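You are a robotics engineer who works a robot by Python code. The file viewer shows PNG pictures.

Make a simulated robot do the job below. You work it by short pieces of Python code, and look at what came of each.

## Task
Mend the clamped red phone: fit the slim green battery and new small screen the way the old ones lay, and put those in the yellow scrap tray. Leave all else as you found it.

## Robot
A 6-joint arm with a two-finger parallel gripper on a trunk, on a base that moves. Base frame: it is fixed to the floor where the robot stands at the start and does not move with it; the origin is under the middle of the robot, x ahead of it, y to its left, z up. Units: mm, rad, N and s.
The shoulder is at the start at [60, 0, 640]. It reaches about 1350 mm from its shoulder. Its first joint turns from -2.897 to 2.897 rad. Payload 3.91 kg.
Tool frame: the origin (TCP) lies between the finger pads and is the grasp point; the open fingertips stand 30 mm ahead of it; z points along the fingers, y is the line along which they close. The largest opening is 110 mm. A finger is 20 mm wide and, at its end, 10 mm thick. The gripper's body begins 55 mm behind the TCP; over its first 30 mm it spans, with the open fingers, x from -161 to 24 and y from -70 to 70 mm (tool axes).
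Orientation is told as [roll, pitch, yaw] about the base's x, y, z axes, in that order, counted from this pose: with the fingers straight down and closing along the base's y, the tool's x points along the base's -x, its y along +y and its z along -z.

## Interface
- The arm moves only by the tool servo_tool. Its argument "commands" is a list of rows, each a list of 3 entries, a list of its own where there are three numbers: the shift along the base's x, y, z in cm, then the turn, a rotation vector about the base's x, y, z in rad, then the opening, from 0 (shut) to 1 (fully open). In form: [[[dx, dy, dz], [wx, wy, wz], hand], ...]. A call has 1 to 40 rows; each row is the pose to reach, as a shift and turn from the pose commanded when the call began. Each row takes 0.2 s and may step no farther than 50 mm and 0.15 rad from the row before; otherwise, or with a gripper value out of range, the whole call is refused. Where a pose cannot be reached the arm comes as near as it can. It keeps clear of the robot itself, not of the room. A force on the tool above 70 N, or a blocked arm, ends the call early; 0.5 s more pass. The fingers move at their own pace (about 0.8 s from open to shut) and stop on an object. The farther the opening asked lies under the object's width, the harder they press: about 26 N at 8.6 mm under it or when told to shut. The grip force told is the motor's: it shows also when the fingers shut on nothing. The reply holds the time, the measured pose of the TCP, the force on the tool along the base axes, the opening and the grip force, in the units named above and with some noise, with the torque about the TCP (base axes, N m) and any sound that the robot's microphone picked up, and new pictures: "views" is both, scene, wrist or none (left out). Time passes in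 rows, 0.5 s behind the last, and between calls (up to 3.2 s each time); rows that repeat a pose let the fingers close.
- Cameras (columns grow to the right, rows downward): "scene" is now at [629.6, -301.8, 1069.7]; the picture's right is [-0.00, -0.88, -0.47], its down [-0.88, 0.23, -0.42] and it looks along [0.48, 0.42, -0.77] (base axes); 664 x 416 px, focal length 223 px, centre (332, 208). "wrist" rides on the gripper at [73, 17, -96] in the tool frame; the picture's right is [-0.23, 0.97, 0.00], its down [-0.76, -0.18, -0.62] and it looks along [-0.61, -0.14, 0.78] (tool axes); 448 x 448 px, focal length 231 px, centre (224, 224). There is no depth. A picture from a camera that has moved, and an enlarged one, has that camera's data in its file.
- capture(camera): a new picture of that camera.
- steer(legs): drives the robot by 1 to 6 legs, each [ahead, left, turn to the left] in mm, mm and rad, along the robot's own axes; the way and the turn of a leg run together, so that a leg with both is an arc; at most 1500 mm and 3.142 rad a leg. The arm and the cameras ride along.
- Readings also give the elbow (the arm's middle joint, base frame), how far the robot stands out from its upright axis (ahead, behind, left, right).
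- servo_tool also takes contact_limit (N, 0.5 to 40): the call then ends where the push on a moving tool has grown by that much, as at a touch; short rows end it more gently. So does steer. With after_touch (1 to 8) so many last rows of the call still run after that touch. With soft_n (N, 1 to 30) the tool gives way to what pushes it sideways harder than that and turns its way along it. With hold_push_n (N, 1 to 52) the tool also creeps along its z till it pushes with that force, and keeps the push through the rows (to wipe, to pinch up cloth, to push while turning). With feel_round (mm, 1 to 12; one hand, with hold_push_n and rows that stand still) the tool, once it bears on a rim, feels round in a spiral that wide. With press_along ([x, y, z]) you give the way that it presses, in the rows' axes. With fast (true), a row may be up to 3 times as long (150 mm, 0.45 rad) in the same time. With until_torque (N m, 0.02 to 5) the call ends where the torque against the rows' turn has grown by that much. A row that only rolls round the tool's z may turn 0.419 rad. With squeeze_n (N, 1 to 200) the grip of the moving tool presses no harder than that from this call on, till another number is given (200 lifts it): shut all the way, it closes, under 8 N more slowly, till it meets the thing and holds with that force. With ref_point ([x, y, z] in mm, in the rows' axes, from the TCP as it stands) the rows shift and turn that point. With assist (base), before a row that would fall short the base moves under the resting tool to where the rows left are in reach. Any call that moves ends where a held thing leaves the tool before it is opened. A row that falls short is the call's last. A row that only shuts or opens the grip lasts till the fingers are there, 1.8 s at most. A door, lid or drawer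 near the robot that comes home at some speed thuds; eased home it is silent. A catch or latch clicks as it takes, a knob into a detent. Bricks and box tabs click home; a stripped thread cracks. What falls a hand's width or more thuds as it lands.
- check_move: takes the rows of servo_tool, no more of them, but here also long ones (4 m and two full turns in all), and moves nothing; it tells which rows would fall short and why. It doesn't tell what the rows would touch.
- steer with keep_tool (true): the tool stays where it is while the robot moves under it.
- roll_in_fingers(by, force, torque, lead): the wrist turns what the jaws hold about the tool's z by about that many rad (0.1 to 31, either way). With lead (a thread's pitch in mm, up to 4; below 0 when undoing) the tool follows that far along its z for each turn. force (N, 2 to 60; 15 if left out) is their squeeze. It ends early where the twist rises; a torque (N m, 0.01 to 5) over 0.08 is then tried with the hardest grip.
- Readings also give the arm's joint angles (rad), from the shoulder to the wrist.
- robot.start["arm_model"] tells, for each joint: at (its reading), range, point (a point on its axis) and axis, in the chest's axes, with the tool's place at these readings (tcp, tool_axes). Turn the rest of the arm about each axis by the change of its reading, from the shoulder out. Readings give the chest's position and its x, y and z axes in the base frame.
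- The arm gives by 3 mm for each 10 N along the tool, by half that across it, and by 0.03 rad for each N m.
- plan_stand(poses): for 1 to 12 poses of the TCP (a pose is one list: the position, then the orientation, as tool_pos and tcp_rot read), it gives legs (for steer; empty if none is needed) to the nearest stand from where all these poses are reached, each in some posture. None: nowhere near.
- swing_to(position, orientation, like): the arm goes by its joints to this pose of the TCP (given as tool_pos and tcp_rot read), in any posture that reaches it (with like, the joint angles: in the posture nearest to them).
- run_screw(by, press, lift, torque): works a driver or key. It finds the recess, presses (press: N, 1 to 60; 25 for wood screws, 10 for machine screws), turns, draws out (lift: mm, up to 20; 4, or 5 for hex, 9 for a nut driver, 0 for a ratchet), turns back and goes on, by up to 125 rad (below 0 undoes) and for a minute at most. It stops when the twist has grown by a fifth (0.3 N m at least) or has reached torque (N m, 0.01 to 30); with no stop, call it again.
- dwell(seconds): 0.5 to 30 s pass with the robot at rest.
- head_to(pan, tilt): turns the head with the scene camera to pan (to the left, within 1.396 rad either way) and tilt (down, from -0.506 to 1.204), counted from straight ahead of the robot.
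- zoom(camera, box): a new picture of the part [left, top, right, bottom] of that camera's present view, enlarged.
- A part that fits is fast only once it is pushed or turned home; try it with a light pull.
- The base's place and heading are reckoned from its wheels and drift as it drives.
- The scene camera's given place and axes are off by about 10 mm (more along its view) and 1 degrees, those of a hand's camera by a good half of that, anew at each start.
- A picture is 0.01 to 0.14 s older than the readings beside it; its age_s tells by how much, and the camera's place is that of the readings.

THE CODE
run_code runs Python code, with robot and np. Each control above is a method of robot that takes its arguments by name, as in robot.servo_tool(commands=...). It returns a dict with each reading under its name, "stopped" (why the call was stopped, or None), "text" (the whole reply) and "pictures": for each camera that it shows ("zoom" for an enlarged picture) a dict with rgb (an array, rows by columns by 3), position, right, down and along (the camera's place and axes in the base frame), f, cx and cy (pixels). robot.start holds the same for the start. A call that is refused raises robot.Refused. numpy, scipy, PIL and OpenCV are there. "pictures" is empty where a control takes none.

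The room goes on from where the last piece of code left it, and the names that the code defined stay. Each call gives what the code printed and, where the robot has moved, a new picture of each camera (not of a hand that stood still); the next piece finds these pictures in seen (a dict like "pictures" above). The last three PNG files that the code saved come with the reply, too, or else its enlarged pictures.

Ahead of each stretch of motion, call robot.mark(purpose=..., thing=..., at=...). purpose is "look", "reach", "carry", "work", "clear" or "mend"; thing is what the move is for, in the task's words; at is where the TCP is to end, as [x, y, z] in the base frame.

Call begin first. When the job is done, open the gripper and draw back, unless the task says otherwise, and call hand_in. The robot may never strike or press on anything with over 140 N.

Request:
begin()

```text
The code runs in /workdir/runs/start0.
time: 0.0
tool_pos: [471.5, -340.5, 1011.0]
tcp_rot: [0.002, 0.001, 0.0]
ft_force: [0.0, -0.4, -1.2]
torque: [0.0, -0.03, -0.03]
width: 110.3
grasp_force: 0.0
joint angles: [0.691, -0.106, 0.0, 1.792, 0.0, 1.454, -0.691]
elbow: [47.8, 8.4, 1234.6]
robot x, y, heading: [3.1, 2.3, -0.003]
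stands out: [635.0, 305.0, 305.0, 410.0]
chest position: [61.2, -1.4, 639.6]
chest axes: [[1.0, 0.0, -0.0022], [0.0, 1.0, 0.001], [0.0022, -0.001, 1.0]]
head pan, tilt: [0.492, -0.499]
at 0 s; pictures: scene, wrist
```

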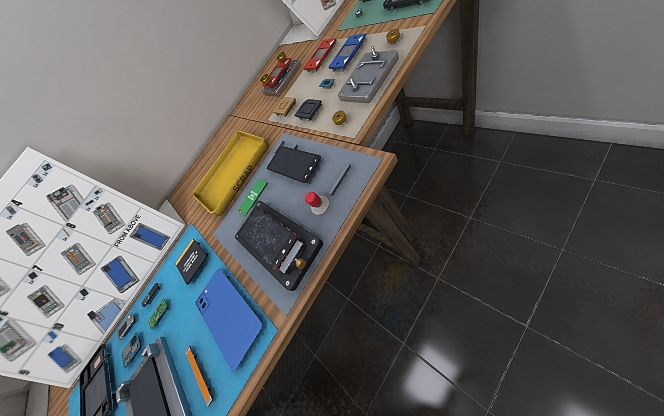

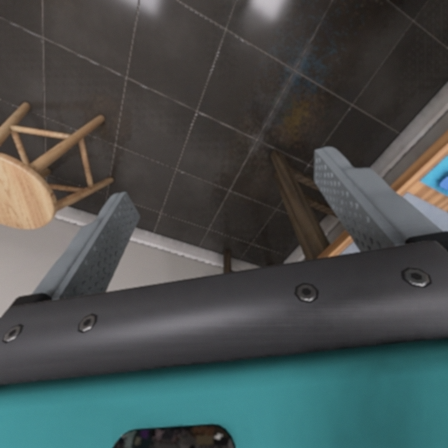

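```python
import pprint
s=robot.start
for k,v in s.items():
    if k not in('pictures',): print(k, v)
for c,p in s['pictures'].items():
    print(c,{k:v for k,v in p.items() if k!='rgb'})
from PIL import Image
def sv(p,name):
    Image.fromarray(np.asarray(p['rgb']).astype('uint8')).save(name)
z=robot.zoom(camera='scene',box=[240,0,440,140]); sv(z['pictures']['zoom'],'a.png')
z=robot.zoom(camera='scene',box=[180,120,400,320]); sv(z['pictures']['zoom'],'b.png')
z=robot.zoom(camera='scene',box=[0,140,300,416]); sv(z['pictures']['zoom'],'c.png')
print({k:v for k,v in z['pictures']['zoom'].items() if k!='rgb'}, z['pictures']['zoom']['rgb'].shape)
```

```text
stopped None
text time: 0.0
tool_pos: [471.5, -340.5, 1011.0]
tcp_rot: [0.002, 0.001, 0.0]
ft_force: [0.0, -0.4, -1.2]
torque: [0.0, -0.03, -0.03]
width: 110.3
grasp_force: 0.0
joint angles: [0.691, -0.106, 0.0, 1.792, 0.0, 1.454, -0.691]
elbow: [47.8, 8.4, 1234.6]
robot x, y, heading: [3.1, 2.3, -0.003]
stands out: [635.0, 305.0, 305.0, 410.0]
chest position: [61.2, -1.4, 639.6]
chest axes: [[1.0, 0.0, -0.0022], [0.0, 1.0, 0.001], [0.0022, -0.001, 1.0]]
head pan, tilt: [0.492, -0.499]
time 0.0
tool_pos [471.5, -340.5, 1011.0]
tcp_rot [0.002, 0.001, 0.0]
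ft_force [0.0, -0.4, -1.2]
torque [0.0, -0.03, -0.03]
width 110.3
grasp_force 0.0
joint angles [0.691, -0.106, 0.0, 1.792, 0.0, 1.454, -0.691]
elbow [47.8, 8.4, 1234.6]
robot x, y, heading [3.1, 2.3, -0.003]
stands out [635.0, 305.0, 305.0, 410.0]
chest position [61.2, -1.4, 639.6]
chest axes [[1.0, 0.0, -0.0022], [0.0, 1.0, 0.001], [0.0022, -0.001, 1.0]]
head pan, tilt [0.492, -0.499]
arm_model {'at': [0.6908, -0.10681, 0.0, 1.7928, 0.0007, 1.45456, -0.6908], 'range': [[-2.86234, 2.86234], [-1.46608, 2.05949], [0.0, 0.0], [0.03491, 2.56563], [-2.86234, 2.86234], [-2.00713, 2.00713], [-3.00197, 3.00197]], 'point': [[-1.1, 0.5, -149.3], [-1.4, 0.6, 0.7], [-16.4, 12.9, 177.4], [-15.9, 12.2, 595.0], [122.2, -102.0, 621.2], [407.1, -337.5, 579.2], [407.4, -337.6, 509.2]], 'axis': [[0.0022, -0.001, -1.0], [0.6372, 0.7707, 0.0006], [0.0, 0.0, 0.0], [0.6372, 0.7707, 0.0006], [0.7659, -0.633, -0.1127], [0.6372, 0.7707, 0.0012], [0.0032, -0.0011, -1.0]], 'slides': [False, False, False, False, False, False, False], 'tcp': [407.8, -337.8, 374.2], 'tool_axes': [[-1.0, 0.0, -0.0032], [0.0, 1.0, -0.0011], [0.0032, -0.0011, -1.0]]}
scene {'position': array([ 629.6, -301.8, 1069.7]), 'right': array([-5.000e-04, -8.805e-01, -4.740e-01]), 'down': array([-0.878 ,  0.2273, -0.4212]), 'along': array([ 0.4786,  0.416 , -0.7732]), 'f': 223.0, 'cx': 332.0, 'cy': 208.0, 'age_s': 0.026}
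wrist {'position': array([ 399.2, -322.3, 1106.8]), 'right': array([ 2.268e-01,  9.739e-01, -3.000e-04]), 'down': array([ 0.763 , -0.1776,  0.6215]), 'along': array([ 0.6054, -0.1412, -0.7833]), 'f': 231.2, 'cx': 224.0, 'cy': 224.0, 'age_s': 0.03}
{'position': array([ 629.6, -301.8, 1069.7]), 'right': array([-5.000e-04, -8.805e-01, -4.740e-01]), 'down': array([-0.878 ,  0.2273, -0.4212]), 'along': array([ 0.4786,  0.416 , -0.7732]), 'f': 336.1, 'cx': 500.4, 'cy': 102.5, 'age_s': 0.026} (416, 664, 3)
at 0 s; pictures: a.png, b.png, c.png
```

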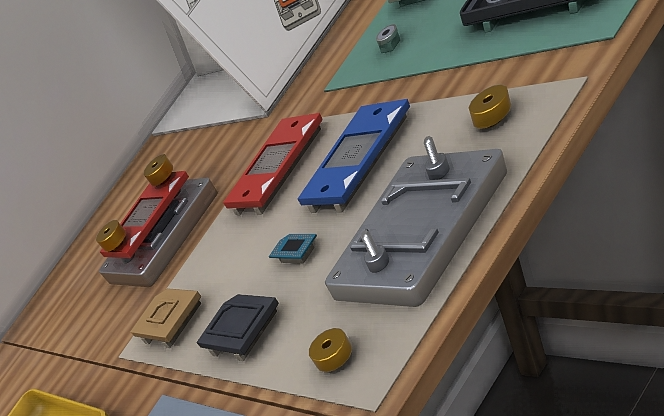

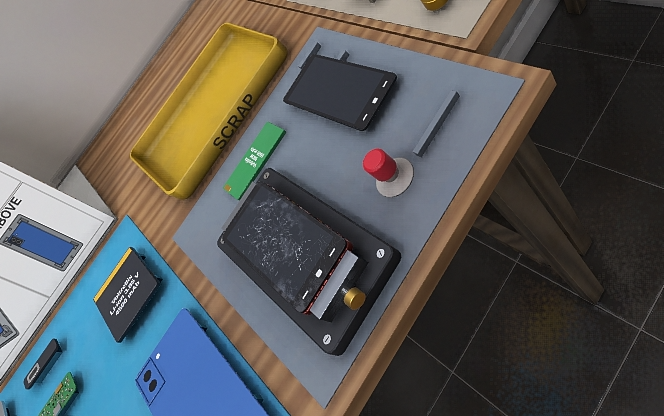

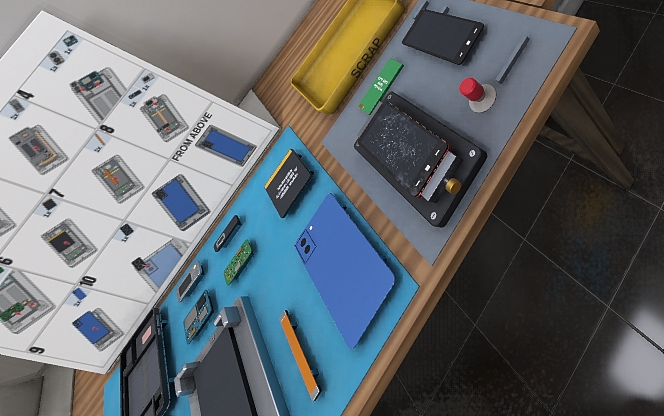

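```python
z=robot.zoom(camera='scene',box=[225,195,335,300]); sv(z['pictures']['zoom'],'a.png')
z=robot.zoom(camera='scene',box=[260,130,370,220]); sv(z['pictures']['zoom'],'b.png')
z=robot.zoom(camera='scene',box=[185,125,295,225]); sv(z['pictures']['zoom'],'c.png')
```

```text
at 0 s; pictures: a.png, b.png, c.png
```

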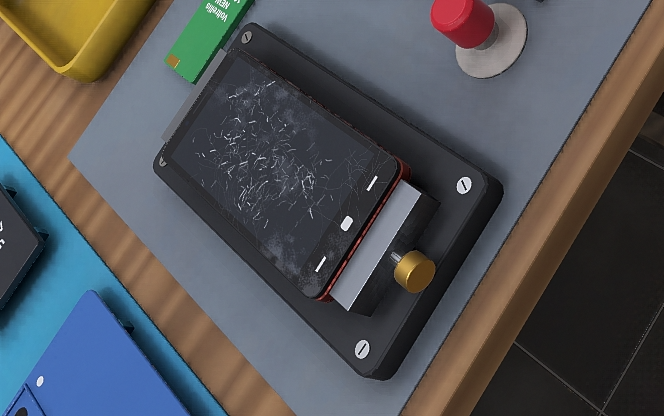

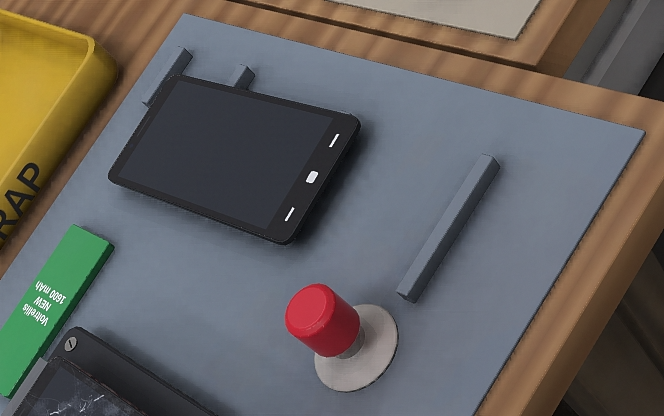

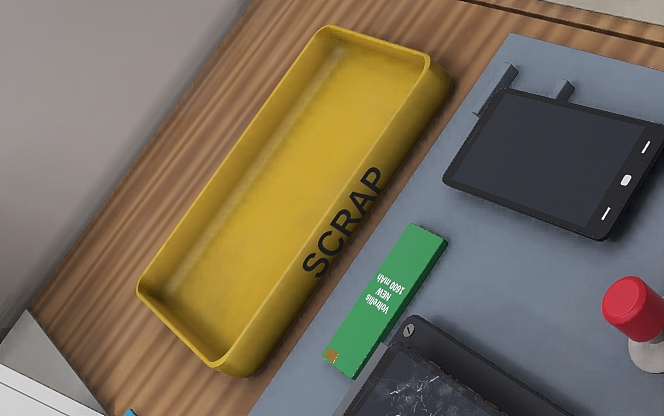

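```python
z=robot.zoom(camera='wrist',box=[300,120,448,268]); sv(z['pictures']['zoom'],'a.png')
z=robot.zoom(camera='scene',box=[150,260,330,416]); sv(z['pictures']['zoom'],'b.png')
def ray(p,u,v):
    d=p['along']+(u-p['cx'])/p['f']*p['right']+(v-p['cy'])/p['f']*p['down']
    return np.array(p['position']),d/np.linalg.norm(d)
def onz(p,u,v,z):
    o,d=ray(p,u,v); return o+d*(z-o[2])/d[2]
def proj(p,X):
    X=np.asarray(X,float)-p['position']
    return np.stack([p['cx']+p['f']*(X@p['right'])/(X@p['along']),p['cy']+p['f']*(X@p['down'])/(X@p['along'])],-1)
def tri(obs):
    A=np.zeros((3,3));b=np.zeros(3)
    R=[ray(*o) for o in obs]
    for o,d in R:
        M=np.eye(3)-np.outer(d,d);A+=M;b+=M@o
    X=np.linalg.solve(A,b)
    return X,[np.linalg.norm(np.cross(X-o,d)) for o,d in R]
S0=robot.start['pictures']['scene'];W0=robot.start['pictures']['wrist']
for zz in (700,750,800,850,900):
    print(zz,[np.round(onz(S0,u,v,zz)) for u,v in [(272,237),(395,157),(250,400),(277,330),(288,317)]], proj(W0,onz(S0,277,330,zz)))
```

```text
700 [array([822.,  58., 700.]), array([ 939., -249.,  700.]), array([523.,  58., 700.]), array([629.,  14., 700.]), array([650.,  -9., 700.])] [438.03422186 146.63277588]
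750 [array([796.,  10., 750.]), array([ 897., -256.,  750.]), array([537.,   9., 750.]), array([629., -29., 750.]), array([647., -49., 750.])] [431.30881073 163.58957378]
800 [array([770., -39., 800.]), array([ 856., -263.,  800.]), array([552., -39., 800.]), array([629., -71., 800.]), array([645., -88., 800.])] [423.29027241 183.8067369 ]
850 [array([744., -88., 850.]), array([ 814., -271.,  850.]), array([566., -88., 850.]), array([ 629., -114.,  850.]), array([ 642., -128.,  850.])] [413.56598478 208.32461052]
900 [array([ 718., -136.,  900.]), array([ 772., -278.,  900.]), array([ 581., -137.,  900.]), array([ 629., -157.,  900.]), array([ 639., -167.,  900.])] [401.5268806 238.6788376]
at 0 s; pictures: a.png, b.png
```

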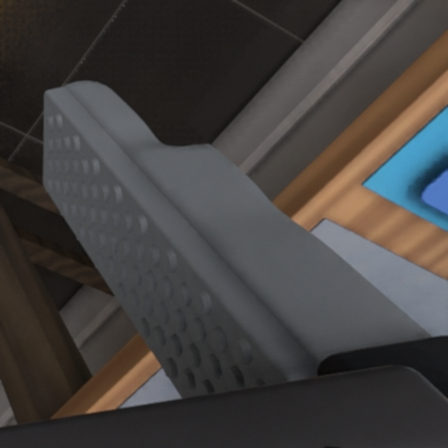

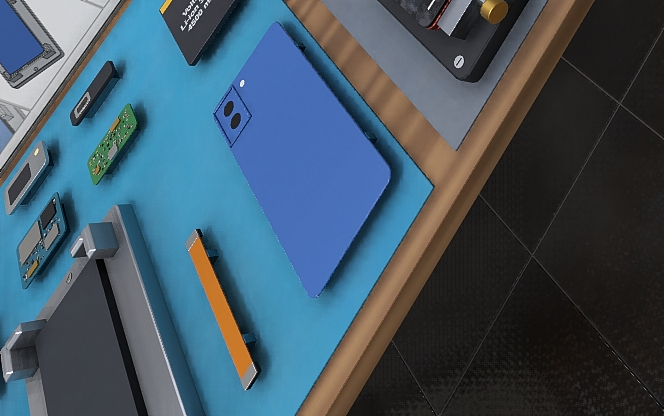

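```python
zw=robot.zoom(camera='wrist',box=[300,120,448,268])['pictures']['zoom']
zs=robot.zoom(camera='scene',box=[150,260,330,416])['pictures']['zoom']
print(tri([(zw,363,184),(zs,435,187)]))
print(tri([(zw,326,219),(zs,456,150)]))
import cv2
def ortho(p,cx,cy,z,w,h,res,ang=0):
    # top view: image up = direction ang from +x
    up=np.array([np.cos(ang),np.sin(ang),0]); rt=np.array([np.sin(ang),-np.cos(ang),0])
    n,m=int(h/res),int(w/res)
    jj,ii=np.meshgrid(np.arange(m),np.arange(n))
    X=np.array([cx,cy,z])+((jj-m/2)*res)[...,None]*rt+((n/2-ii)*res)[...,None]*up
    uv=proj(p,X).astype('float32')
    return cv2.remap(np.asarray(p['rgb']).astype('uint8'),uv[...,0]-0.5,uv[...,1]-0.5,cv2.INTER_CUBIC)
zz=robot.zoom(camera='scene',box=[170,115,410,325])['pictures']['zoom']
Image.fromarray(ortho(zz,800,-30,800,500,500,0.6)).save('a.png')
```

```text
(array([628.86724289, -69.72731455, 792.35519428]), [np.float64(1.4456177801649335), np.float64(1.445617780164808)])
(array([645.88458757, -82.96347607, 793.54720178]), [np.float64(1.9097000737561773), np.float64(1.9097000737561494)])
at 0 s; pictures: a.png
```

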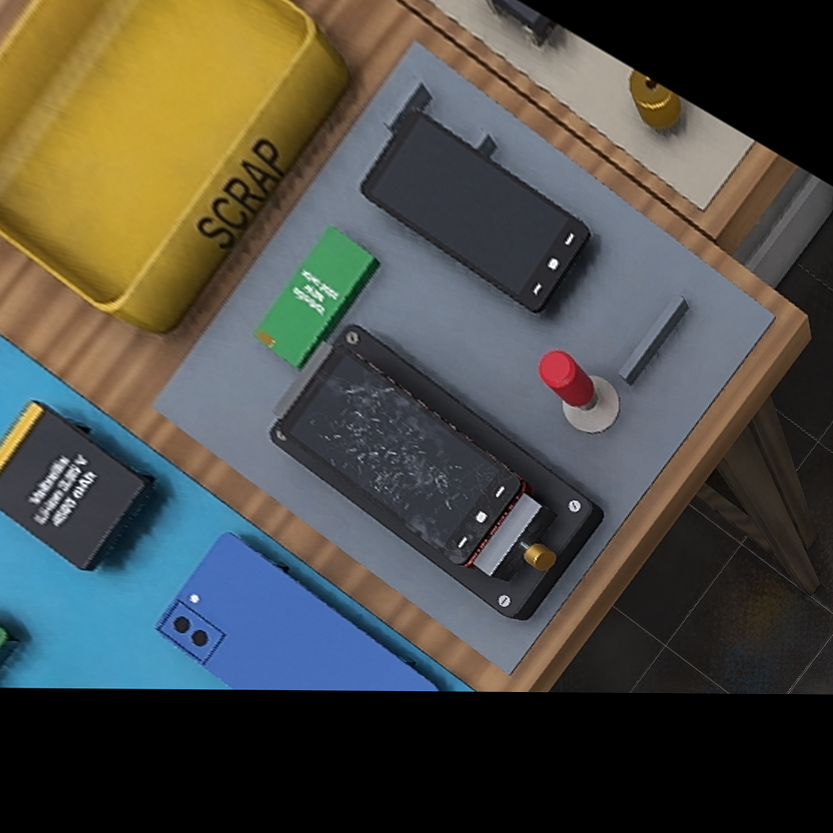

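```python
z=robot.zoom(camera='scene',box=[265,225,335,275]); sv(z['pictures']['zoom'],'a.png')
z=robot.zoom(camera='scene',box=[230,170,300,225]); sv(z['pictures']['zoom'],'b.png')
z=robot.zoom(camera='scene',box=[295,160,365,220]); sv(z['pictures']['zoom'],'c.png')
print({k:v for k,v in z['pictures']['zoom'].items() if k!='rgb'})
```

```text
{'position': array([ 629.6, -301.8, 1069.7]), 'right': array([-5.000e-04, -8.805e-01, -4.740e-01]), 'down': array([-0.878 ,  0.2273, -0.4212]), 'along': array([ 0.4786,  0.416 , -0.7732]), 'f': 1546.2, 'cx': 345.9, 'cy': 332.8, 'age_s': 0.026}
at 0 s; pictures: a.png, b.png, c.png
```

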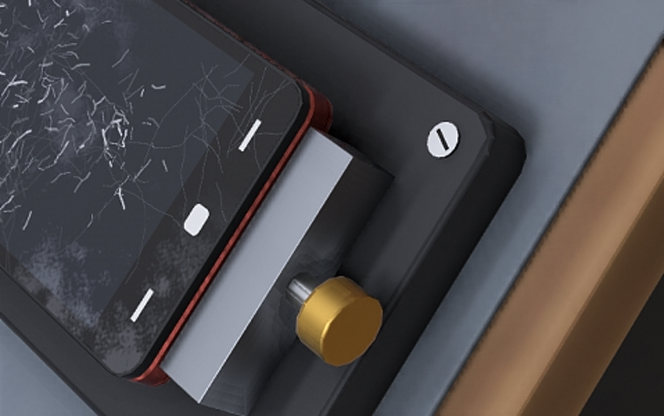

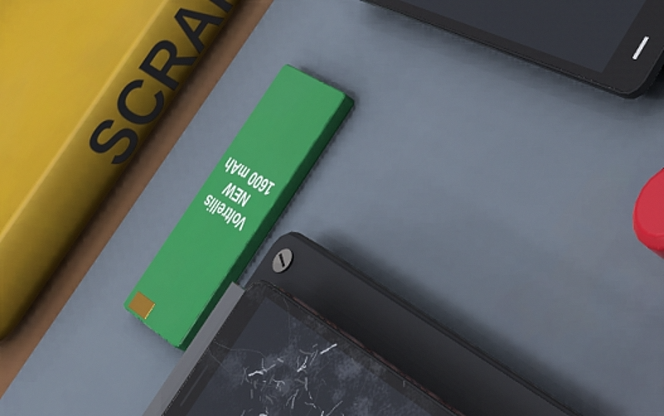

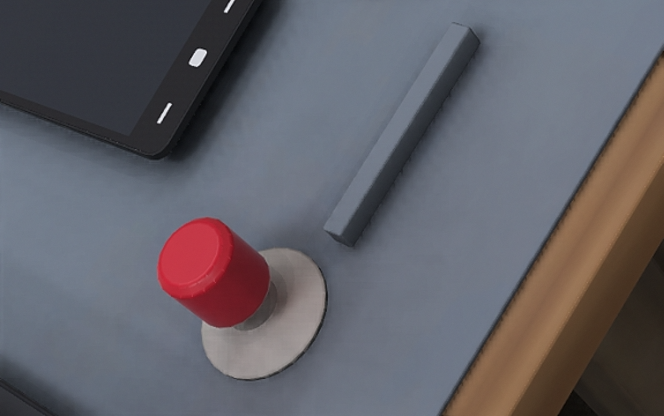

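```python
from scipy.spatial.transform import Rotation as Rot, Slerp
R0=np.diag([-1.,1,-1])
def Rof(rpy): return Rot.from_euler('xyz',rpy).as_matrix()@R0
def rpy_of(R): return Rot.from_matrix(R@R0).as_euler('xyz')
TH=np.radians(53.7)
A=np.array([np.cos(TH),np.sin(TH),0]);B=np.array([-np.sin(TH),np.cos(TH),0]);Z=np.array([0,0,1.])
cmd={'p':np.array(robot.start['tool_pos'],float),'R':Rof([0,0,0]),'g':1.0}
last=robot.start
LOG=[]
def rows_for(wps,step=35,rstep=0.12,ease=True):
    # wps: list of (p,R,g); smooth polyline from the commanded pose
    P=[cmd['p']]+[np.array(w[0],float) for w in wps];Rs=[cmd['R']]+[w[1] for w in wps];G=[cmd['g']]+[w[2] for w in wps]
    L=[max(np.linalg.norm(P[i+1]-P[i])/step,Rot.from_matrix(Rs[i+1]@Rs[i].T).magnitude()/rstep,1e-3) for i in range(len(wps))]
    S=np.concatenate([[0],np.cumsum(L)])
    n=int(np.ceil(S[-1]))+(2 if ease and S[-1]>2 else 0)
    w=np.ones(n)
    if ease and n>3: w[0]=w[-1]=0.35;w[1]=w[-2]=0.75
    s=np.cumsum(w)/w.sum()*S[-1]; s[-1]=S[-1]
    sl=Slerp(S,Rot.from_matrix(np.array([r@cmd['R'].T for r in Rs])))
    rows=[]
    for t in s:
        p=np.array([np.interp(t,S,[q[k] for q in P]) for k in range(3)])
        rows.append([list(map(float,(p-cmd['p'])/10)),list(map(float,sl(t).as_rotvec())),float(np.interp(t,S,G))])
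    return rows
def show(r):
    print({k:r.get(k) for k in('time','tool_pos','tcp_rot','ft_force','torque','width','grasp_force','stopped')})
    ex=[l for l in r['text'].split('\n') if not any(l.startswith(k) for k in('time','tool_pos','tcp_rot','ft_force','torque','width','grasp_force','joint angles','elbow','robot x','stands out','chest','head pan'))]
    if ex: print('  ',ex)
def send(rows,**kw):
    global last
    r=robot.servo_tool(commands=rows,**kw); last=r
    if r['stopped'] is None and not any(k in kw for k in('hold_push_n','soft_n')):
        cmd['p']=cmd['p']+np.array(rows[-1][0])*10; cmd['R']=Rot.from_rotvec(rows[-1][1]).as_matrix()@cmd['R']
    else:
        cmd['p']=np.array(r['tool_pos'],float); cmd['R']=Rof(r['tcp_rot'])
    cmd['g']=rows[-1][2]
    show(r); return r
def go(wps,step=35,rstep=0.12,ease=True,hold=0,**kw):
    rows=rows_for(wps,step,rstep,ease); rows+= [rows[-1]]*hold
    return send(rows,**kw)
RT=Rof([0,0,TH])
rows=rows_for([([795,-120,945],RT,1.0)])
print(robot.check_move(commands=rows)['text'])
robot.mark(purpose='reach',thing='suction cup',at=[795,-120,945])
r=send(rows,views='both')
for c,p in r['pictures'].items(): print(c,{k:v for k,v in p.items() if k!='rgb'})
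```

```text
every row is in reach
{'time': 4.0, 'tool_pos': [794.3, -118.5, 945.2], 'tcp_rot': [0.004, 0.003, 0.935], 'ft_force': [-0.3, -0.2, -0.1], 'torque': [-0.01, 0.01, -0.01], 'width': 110.3, 'grasp_force': 0.0, 'stopped': None}
   ["joints allow a turn about the tool's z of: [4.014, -1.92]"]
scene {'position': array([ 857.9,   30.7, 1003.6]), 'right': array([ 0.707 , -0.5224, -0.4767]), 'down': array([-0.7052, -0.5715, -0.4195]), 'along': array([-0.0533,  0.6328, -0.7725]), 'f': 223.0, 'cx': 332.0, 'cy': 208.0, 'age_s': 0.026}
wrist {'position': array([ 738.7, -168.7, 1040.4]), 'right': array([-0.6484,  0.7613,  0.0037]), 'down': array([0.5977, 0.5059, 0.6219]), 'along': array([ 0.4716,  0.4055, -0.783 ]), 'f': 231.2, 'cx': 224.0, 'cy': 224.0, 'age_s': 0.031}
at 4 s; pictures: scene, wrist
```

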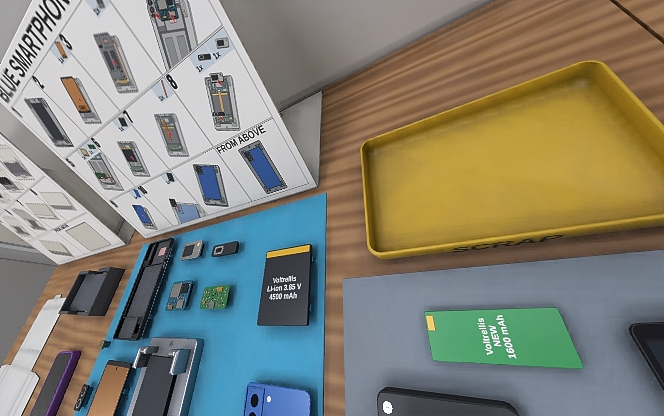

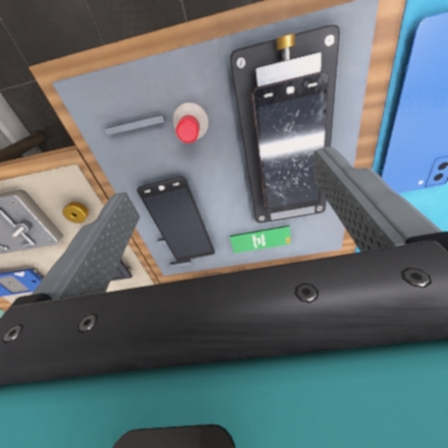

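```python
PICS={}
def Z_(cam,box,key=None,f=None):
    p=robot.zoom(camera=cam,box=list(map(float,box)))['pictures']['zoom']
    if key: PICS[key]=p
    if f: sv(p,f)
    return p
PICS['S0']=S0;PICS['W0']=W0;PICS['zs0']=zz
PICS['S1']=seen['scene'];PICS['W1']=seen['wrist']
Z_('scene',[330,40,664,280],'S1tray'); Z_('scene',[330,240,664,416],'S1bat')
Z_('wrist',[20,0,400,300],'W1all','c.png')
robot.mark(purpose='look',thing='red phone',at=[795,-120,945])
r=robot.head_to(pan=-0.1,tilt=0.6); show(r)
PICS['S2']=r['pictures']['scene']
print({k:v for k,v in PICS['S2'].items() if k!='rgb'})
```

```text
{'time': 5.6, 'tool_pos': [794.4, -118.5, 945.2], 'tcp_rot': [0.004, 0.003, 0.935], 'ft_force': [0.2, -0.7, 1.1], 'torque': [0.01, 0.01, -0.01], 'width': 110.3, 'grasp_force': 0.0, 'stopped': None}
   ['cut short: leg 1']
{'position': array([831.9, -80.4, 971.5]), 'right': array([ 0.8033, -0.5921,  0.0637]), 'down': array([-0.5348, -0.6702,  0.5146]), 'along': array([-0.262 , -0.4475, -0.855 ]), 'f': 223.0, 'cx': 332.0, 'cy': 208.0, 'age_s': 0.023}
at 6 s; pictures: scene, wrist, c.png
```

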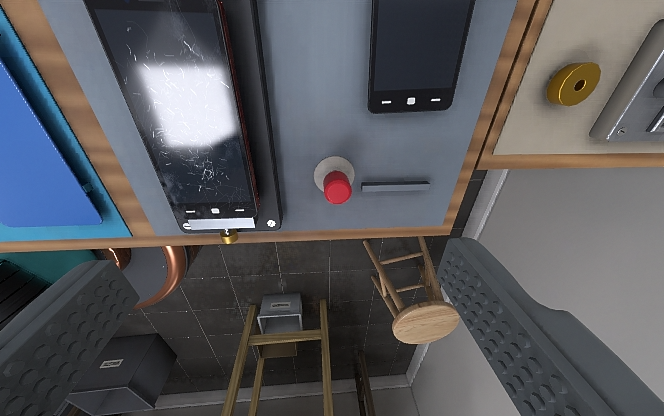

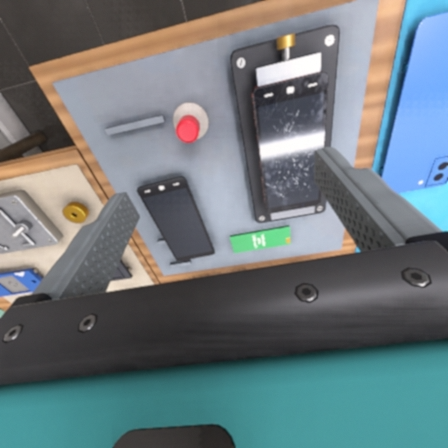

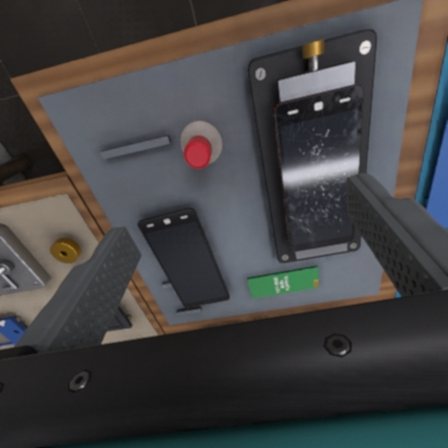

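```python
print(r['text'])
def intool(p,r):
    R=Rof(r['tcp_rot']);return np.round(R.T@(p['position']-np.array(r['tool_pos'])),1),np.round(R.T@p['along'],3),np.round(R.T@p['right'],3)
print(intool(PICS['S2'],r)); print(intool(PICS['S1'],r)); print(intool(PICS['W1'],r))
Z_('scene',[80,0,320,250],'S2ph','a.png');Z_('scene',[300,0,500,220],'S2cup','b.png');Z_('scene',[160,170,300,255],'S2ph2','c.png')
```

```text
time: 5.6
tool_pos: [794.4, -118.5, 945.2]
tcp_rot: [0.004, 0.003, 0.935]
ft_force: [0.2, -0.7, 1.1]
torque: [0.01, 0.01, -0.01]
width: 110.3
grasp_force: 0.0
joint angles: [0.161, 0.253, 0.0, 1.491, 0.0, 1.398, -1.096]
elbow: [251.1, -31.5, 1200.0]
robot x, y, heading: [3.1, 2.3, -0.003]
stands out: [889.0, 305.0, 305.0, 305.0]
chest position: [62.2, 0.4, 639.3]
chest axes: [[1.0, 0.0, -0.0042], [0.0, 1.0, 0.0005], [0.0042, -0.0005, 1.0]]
head pan, tilt: [-0.068, 0.539]
cut short: leg 1
(array([-52.8,  -7.4, -26.5]), array([ 0.513, -0.058,  0.856]), array([-0.   , -0.998, -0.068]))
(array([-157.6,   37.7,  -58.7]), array([-0.48 ,  0.416,  0.773]), array([-0.001, -0.881,  0.473]))
(array([ 73.8,  15.4, -94.9]), array([-0.609, -0.142,  0.781]), array([-0.227,  0.974, -0.   ]))
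at 6 s; pictures: a.png, b.png, c.png
```

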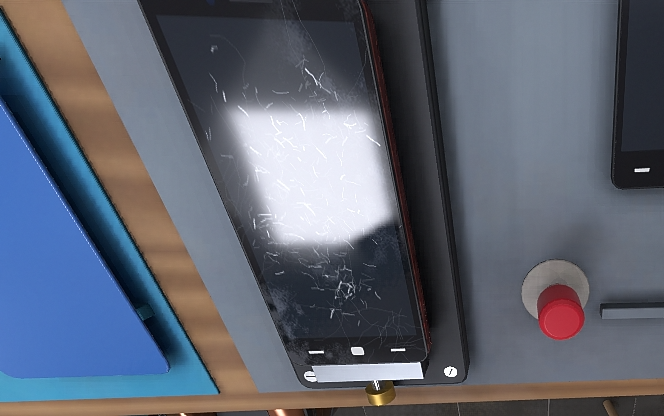

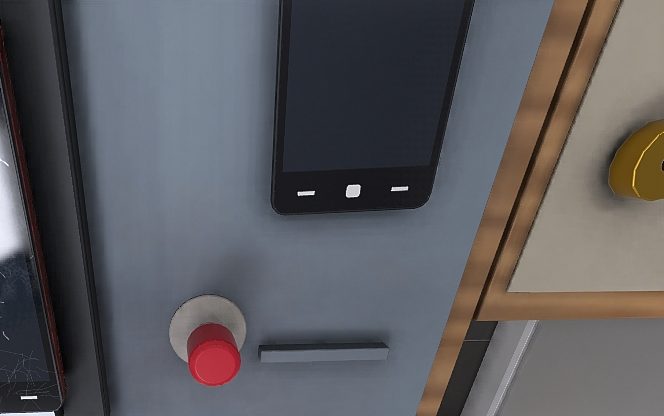

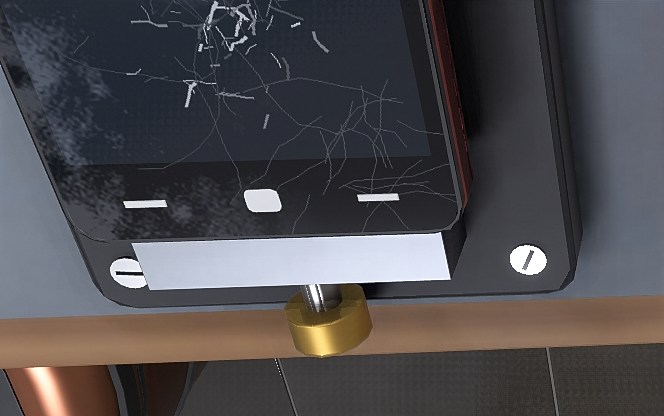

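```python
import time
SZ={'scene':(664,416),'wrist':(448,448)}
def mosaic(cam,key=None,k=4,box=None):
    W,H=SZ[cam]; out=np.zeros((H*k,W*k,3),'uint8')
    tw,th=W/k,H/k; base=None
    for i in range(k):
        for j in range(k):
            b=[j*tw,i*th,(j+1)*tw,(i+1)*th]
            if box is not None and (b[2]<=box[0] or b[0]>=box[2] or b[3]<=box[1] or b[1]>=box[3]): continue
            p=robot.zoom(camera=cam,box=b)['pictures']['zoom']
            out[i*H:(i+1)*H,j*W:(j+1)*W]=p['rgb']
            c=(p['cx']+j*W,p['cy']+i*H,p['f'])
            if base is None: base=dict(p); base['cx'],base['cy']=c[0],c[1]
            elif abs(c[0]-base['cx'])>0.3 or abs(c[1]-base['cy'])>0.3 or abs(c[2]-base['f'])>0.3: print('tile off',i,j,c,base['cx'],base['cy'])
    base['rgb']=out; base['cam']=cam; base['tool']=(np.array(last['tool_pos']),np.array(last['tcp_rot']))
    if key: PICS[key]=base
    return base
last=r
t=time.time()
m=mosaic('scene','S2m'); w=mosaic('wrist','W1m',box=[0,0,448,330])
print(time.time()-t, m['f'],m['cx'],m['cy'],w['f'],w['cx'],w['cy'])
def crop(p,box,name,s=1.0,grid=50,pts=None):
    l,t,rr,b=map(int,box); im=np.asarray(p['rgb']).astype('uint8')[t:b,l:rr].copy()
    im=cv2.resize(im,None,fx=s,fy=s,interpolation=cv2.INTER_CUBIC)
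    if grid:
        for x in range((l//grid+1)*grid,rr,grid):
            cv2.line(im,(int((x-l)*s),0),(int((x-l)*s),8),(255,255,0),1); cv2.putText(im,str(x),(int((x-l)*s)-12,20),0,0.35,(255,255,0),1)
        for y in range((t//grid+1)*grid,b,grid):
            cv2.line(im,(0,int((y-t)*s)),(8,int((y-t)*s)),(255,255,0),1); cv2.putText(im,str(y),(10,int((y-t)*s)+4),0,0.35,(255,255,0),1)
    if pts is not None:
        for u,v in pts: cv2.drawMarker(im,(int(round((u-l)*s-0.5)),int(round((v-t)*s-0.5))),(0,255,0),cv2.MARKER_CROSS,11,1)
    Image.fromarray(im).save(name)
crop(w,[100,0,1500,1150],'a.png',1.0,100)
crop(m,[0,0,2656,1664],'b.png',0.6,200)
```

```text
10.790158748626709 892.0 1328.0 832.0 924.8 896.0 896.0
at 6 s; pictures: a.png, b.png
```

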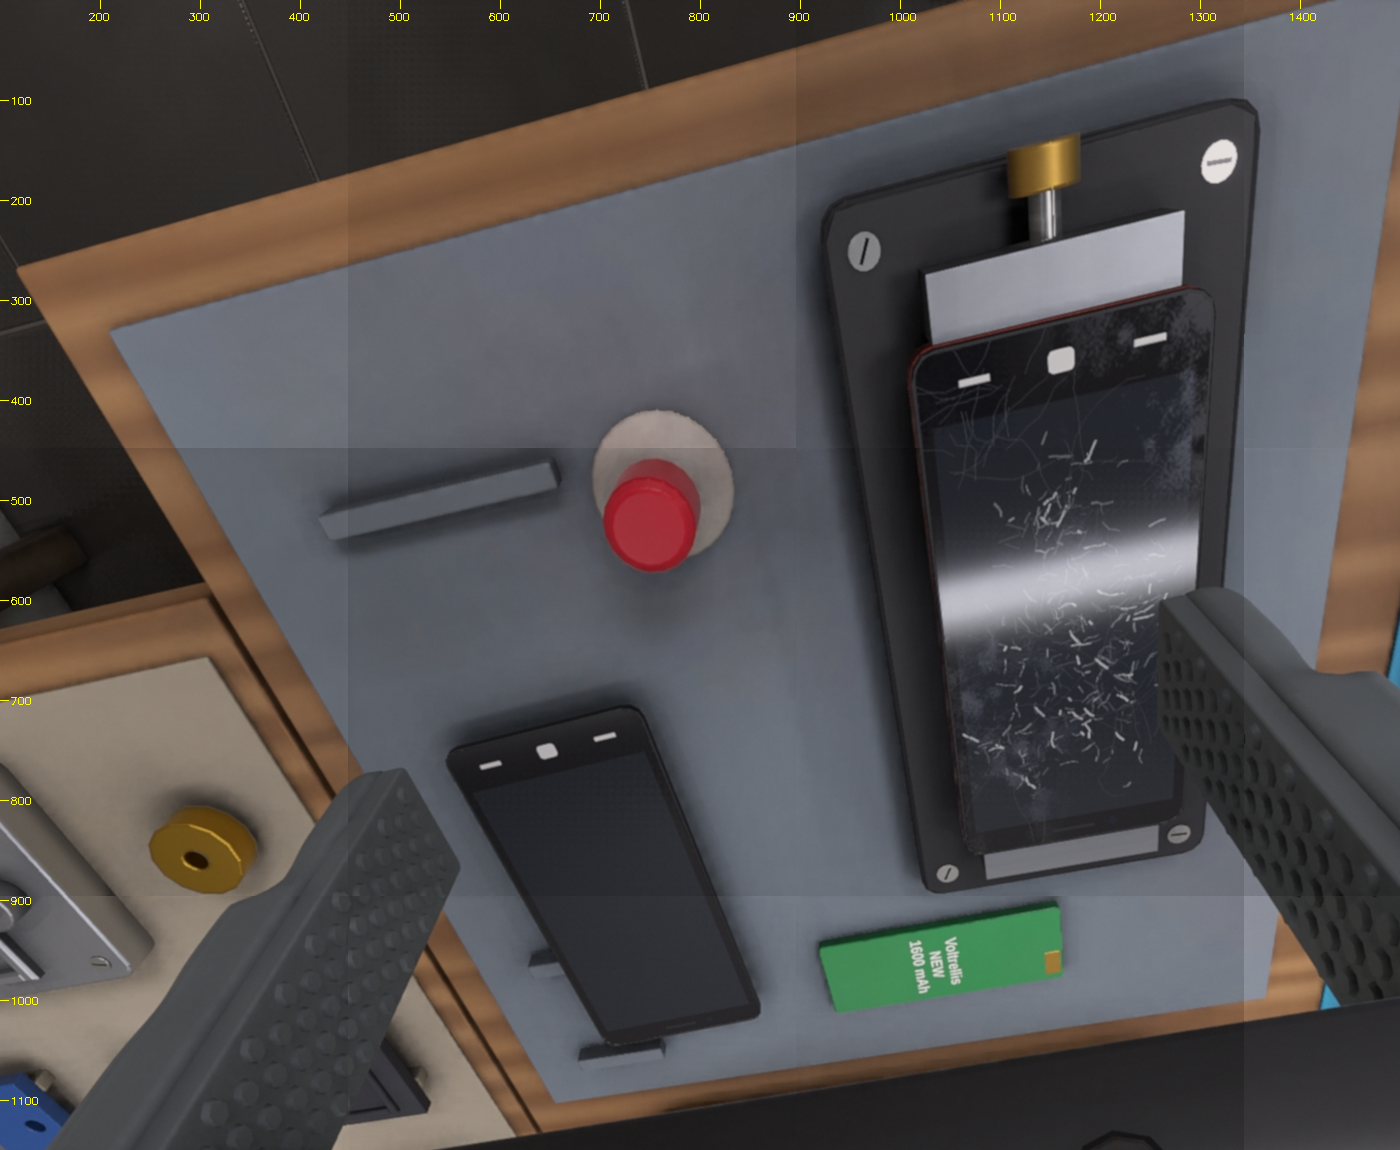

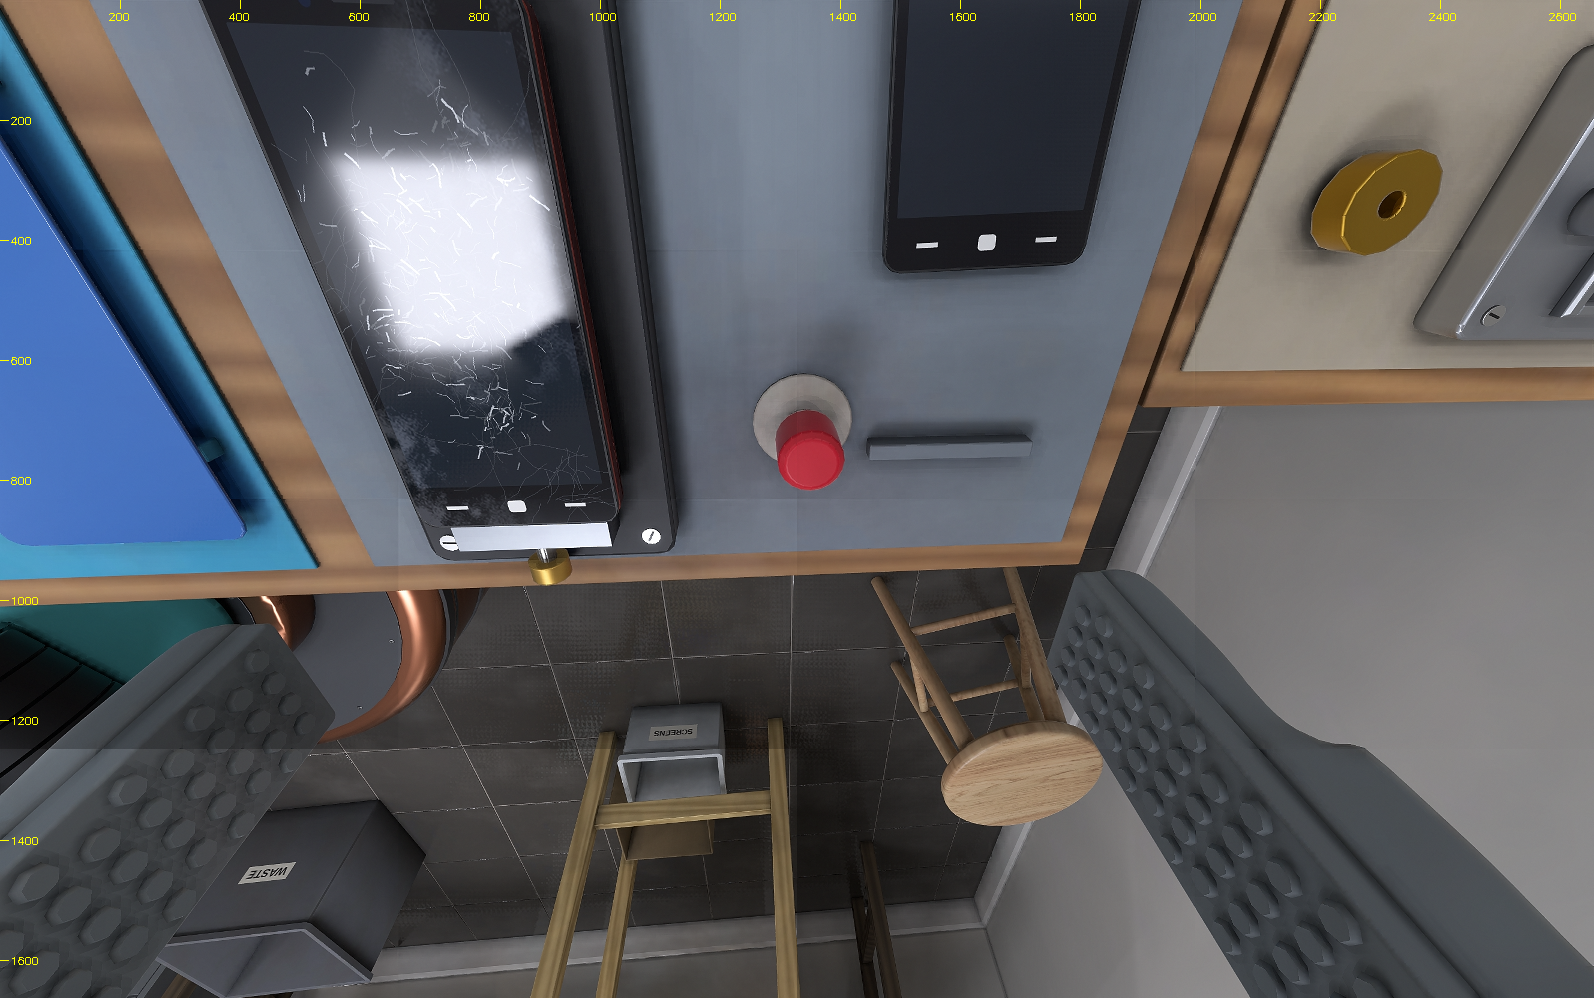

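```python
crop(PICS['zs0'],[80,0,600,416],'a.png',2.5,20)
crop(PICS['S1bat'],[0,0,664,416],'b.png',2,20)
crop(PICS['S1tray'],[0,0,664,416],'c.png',2,20)
```

```text
at 6 s; pictures: a.png, b.png, c.png
```

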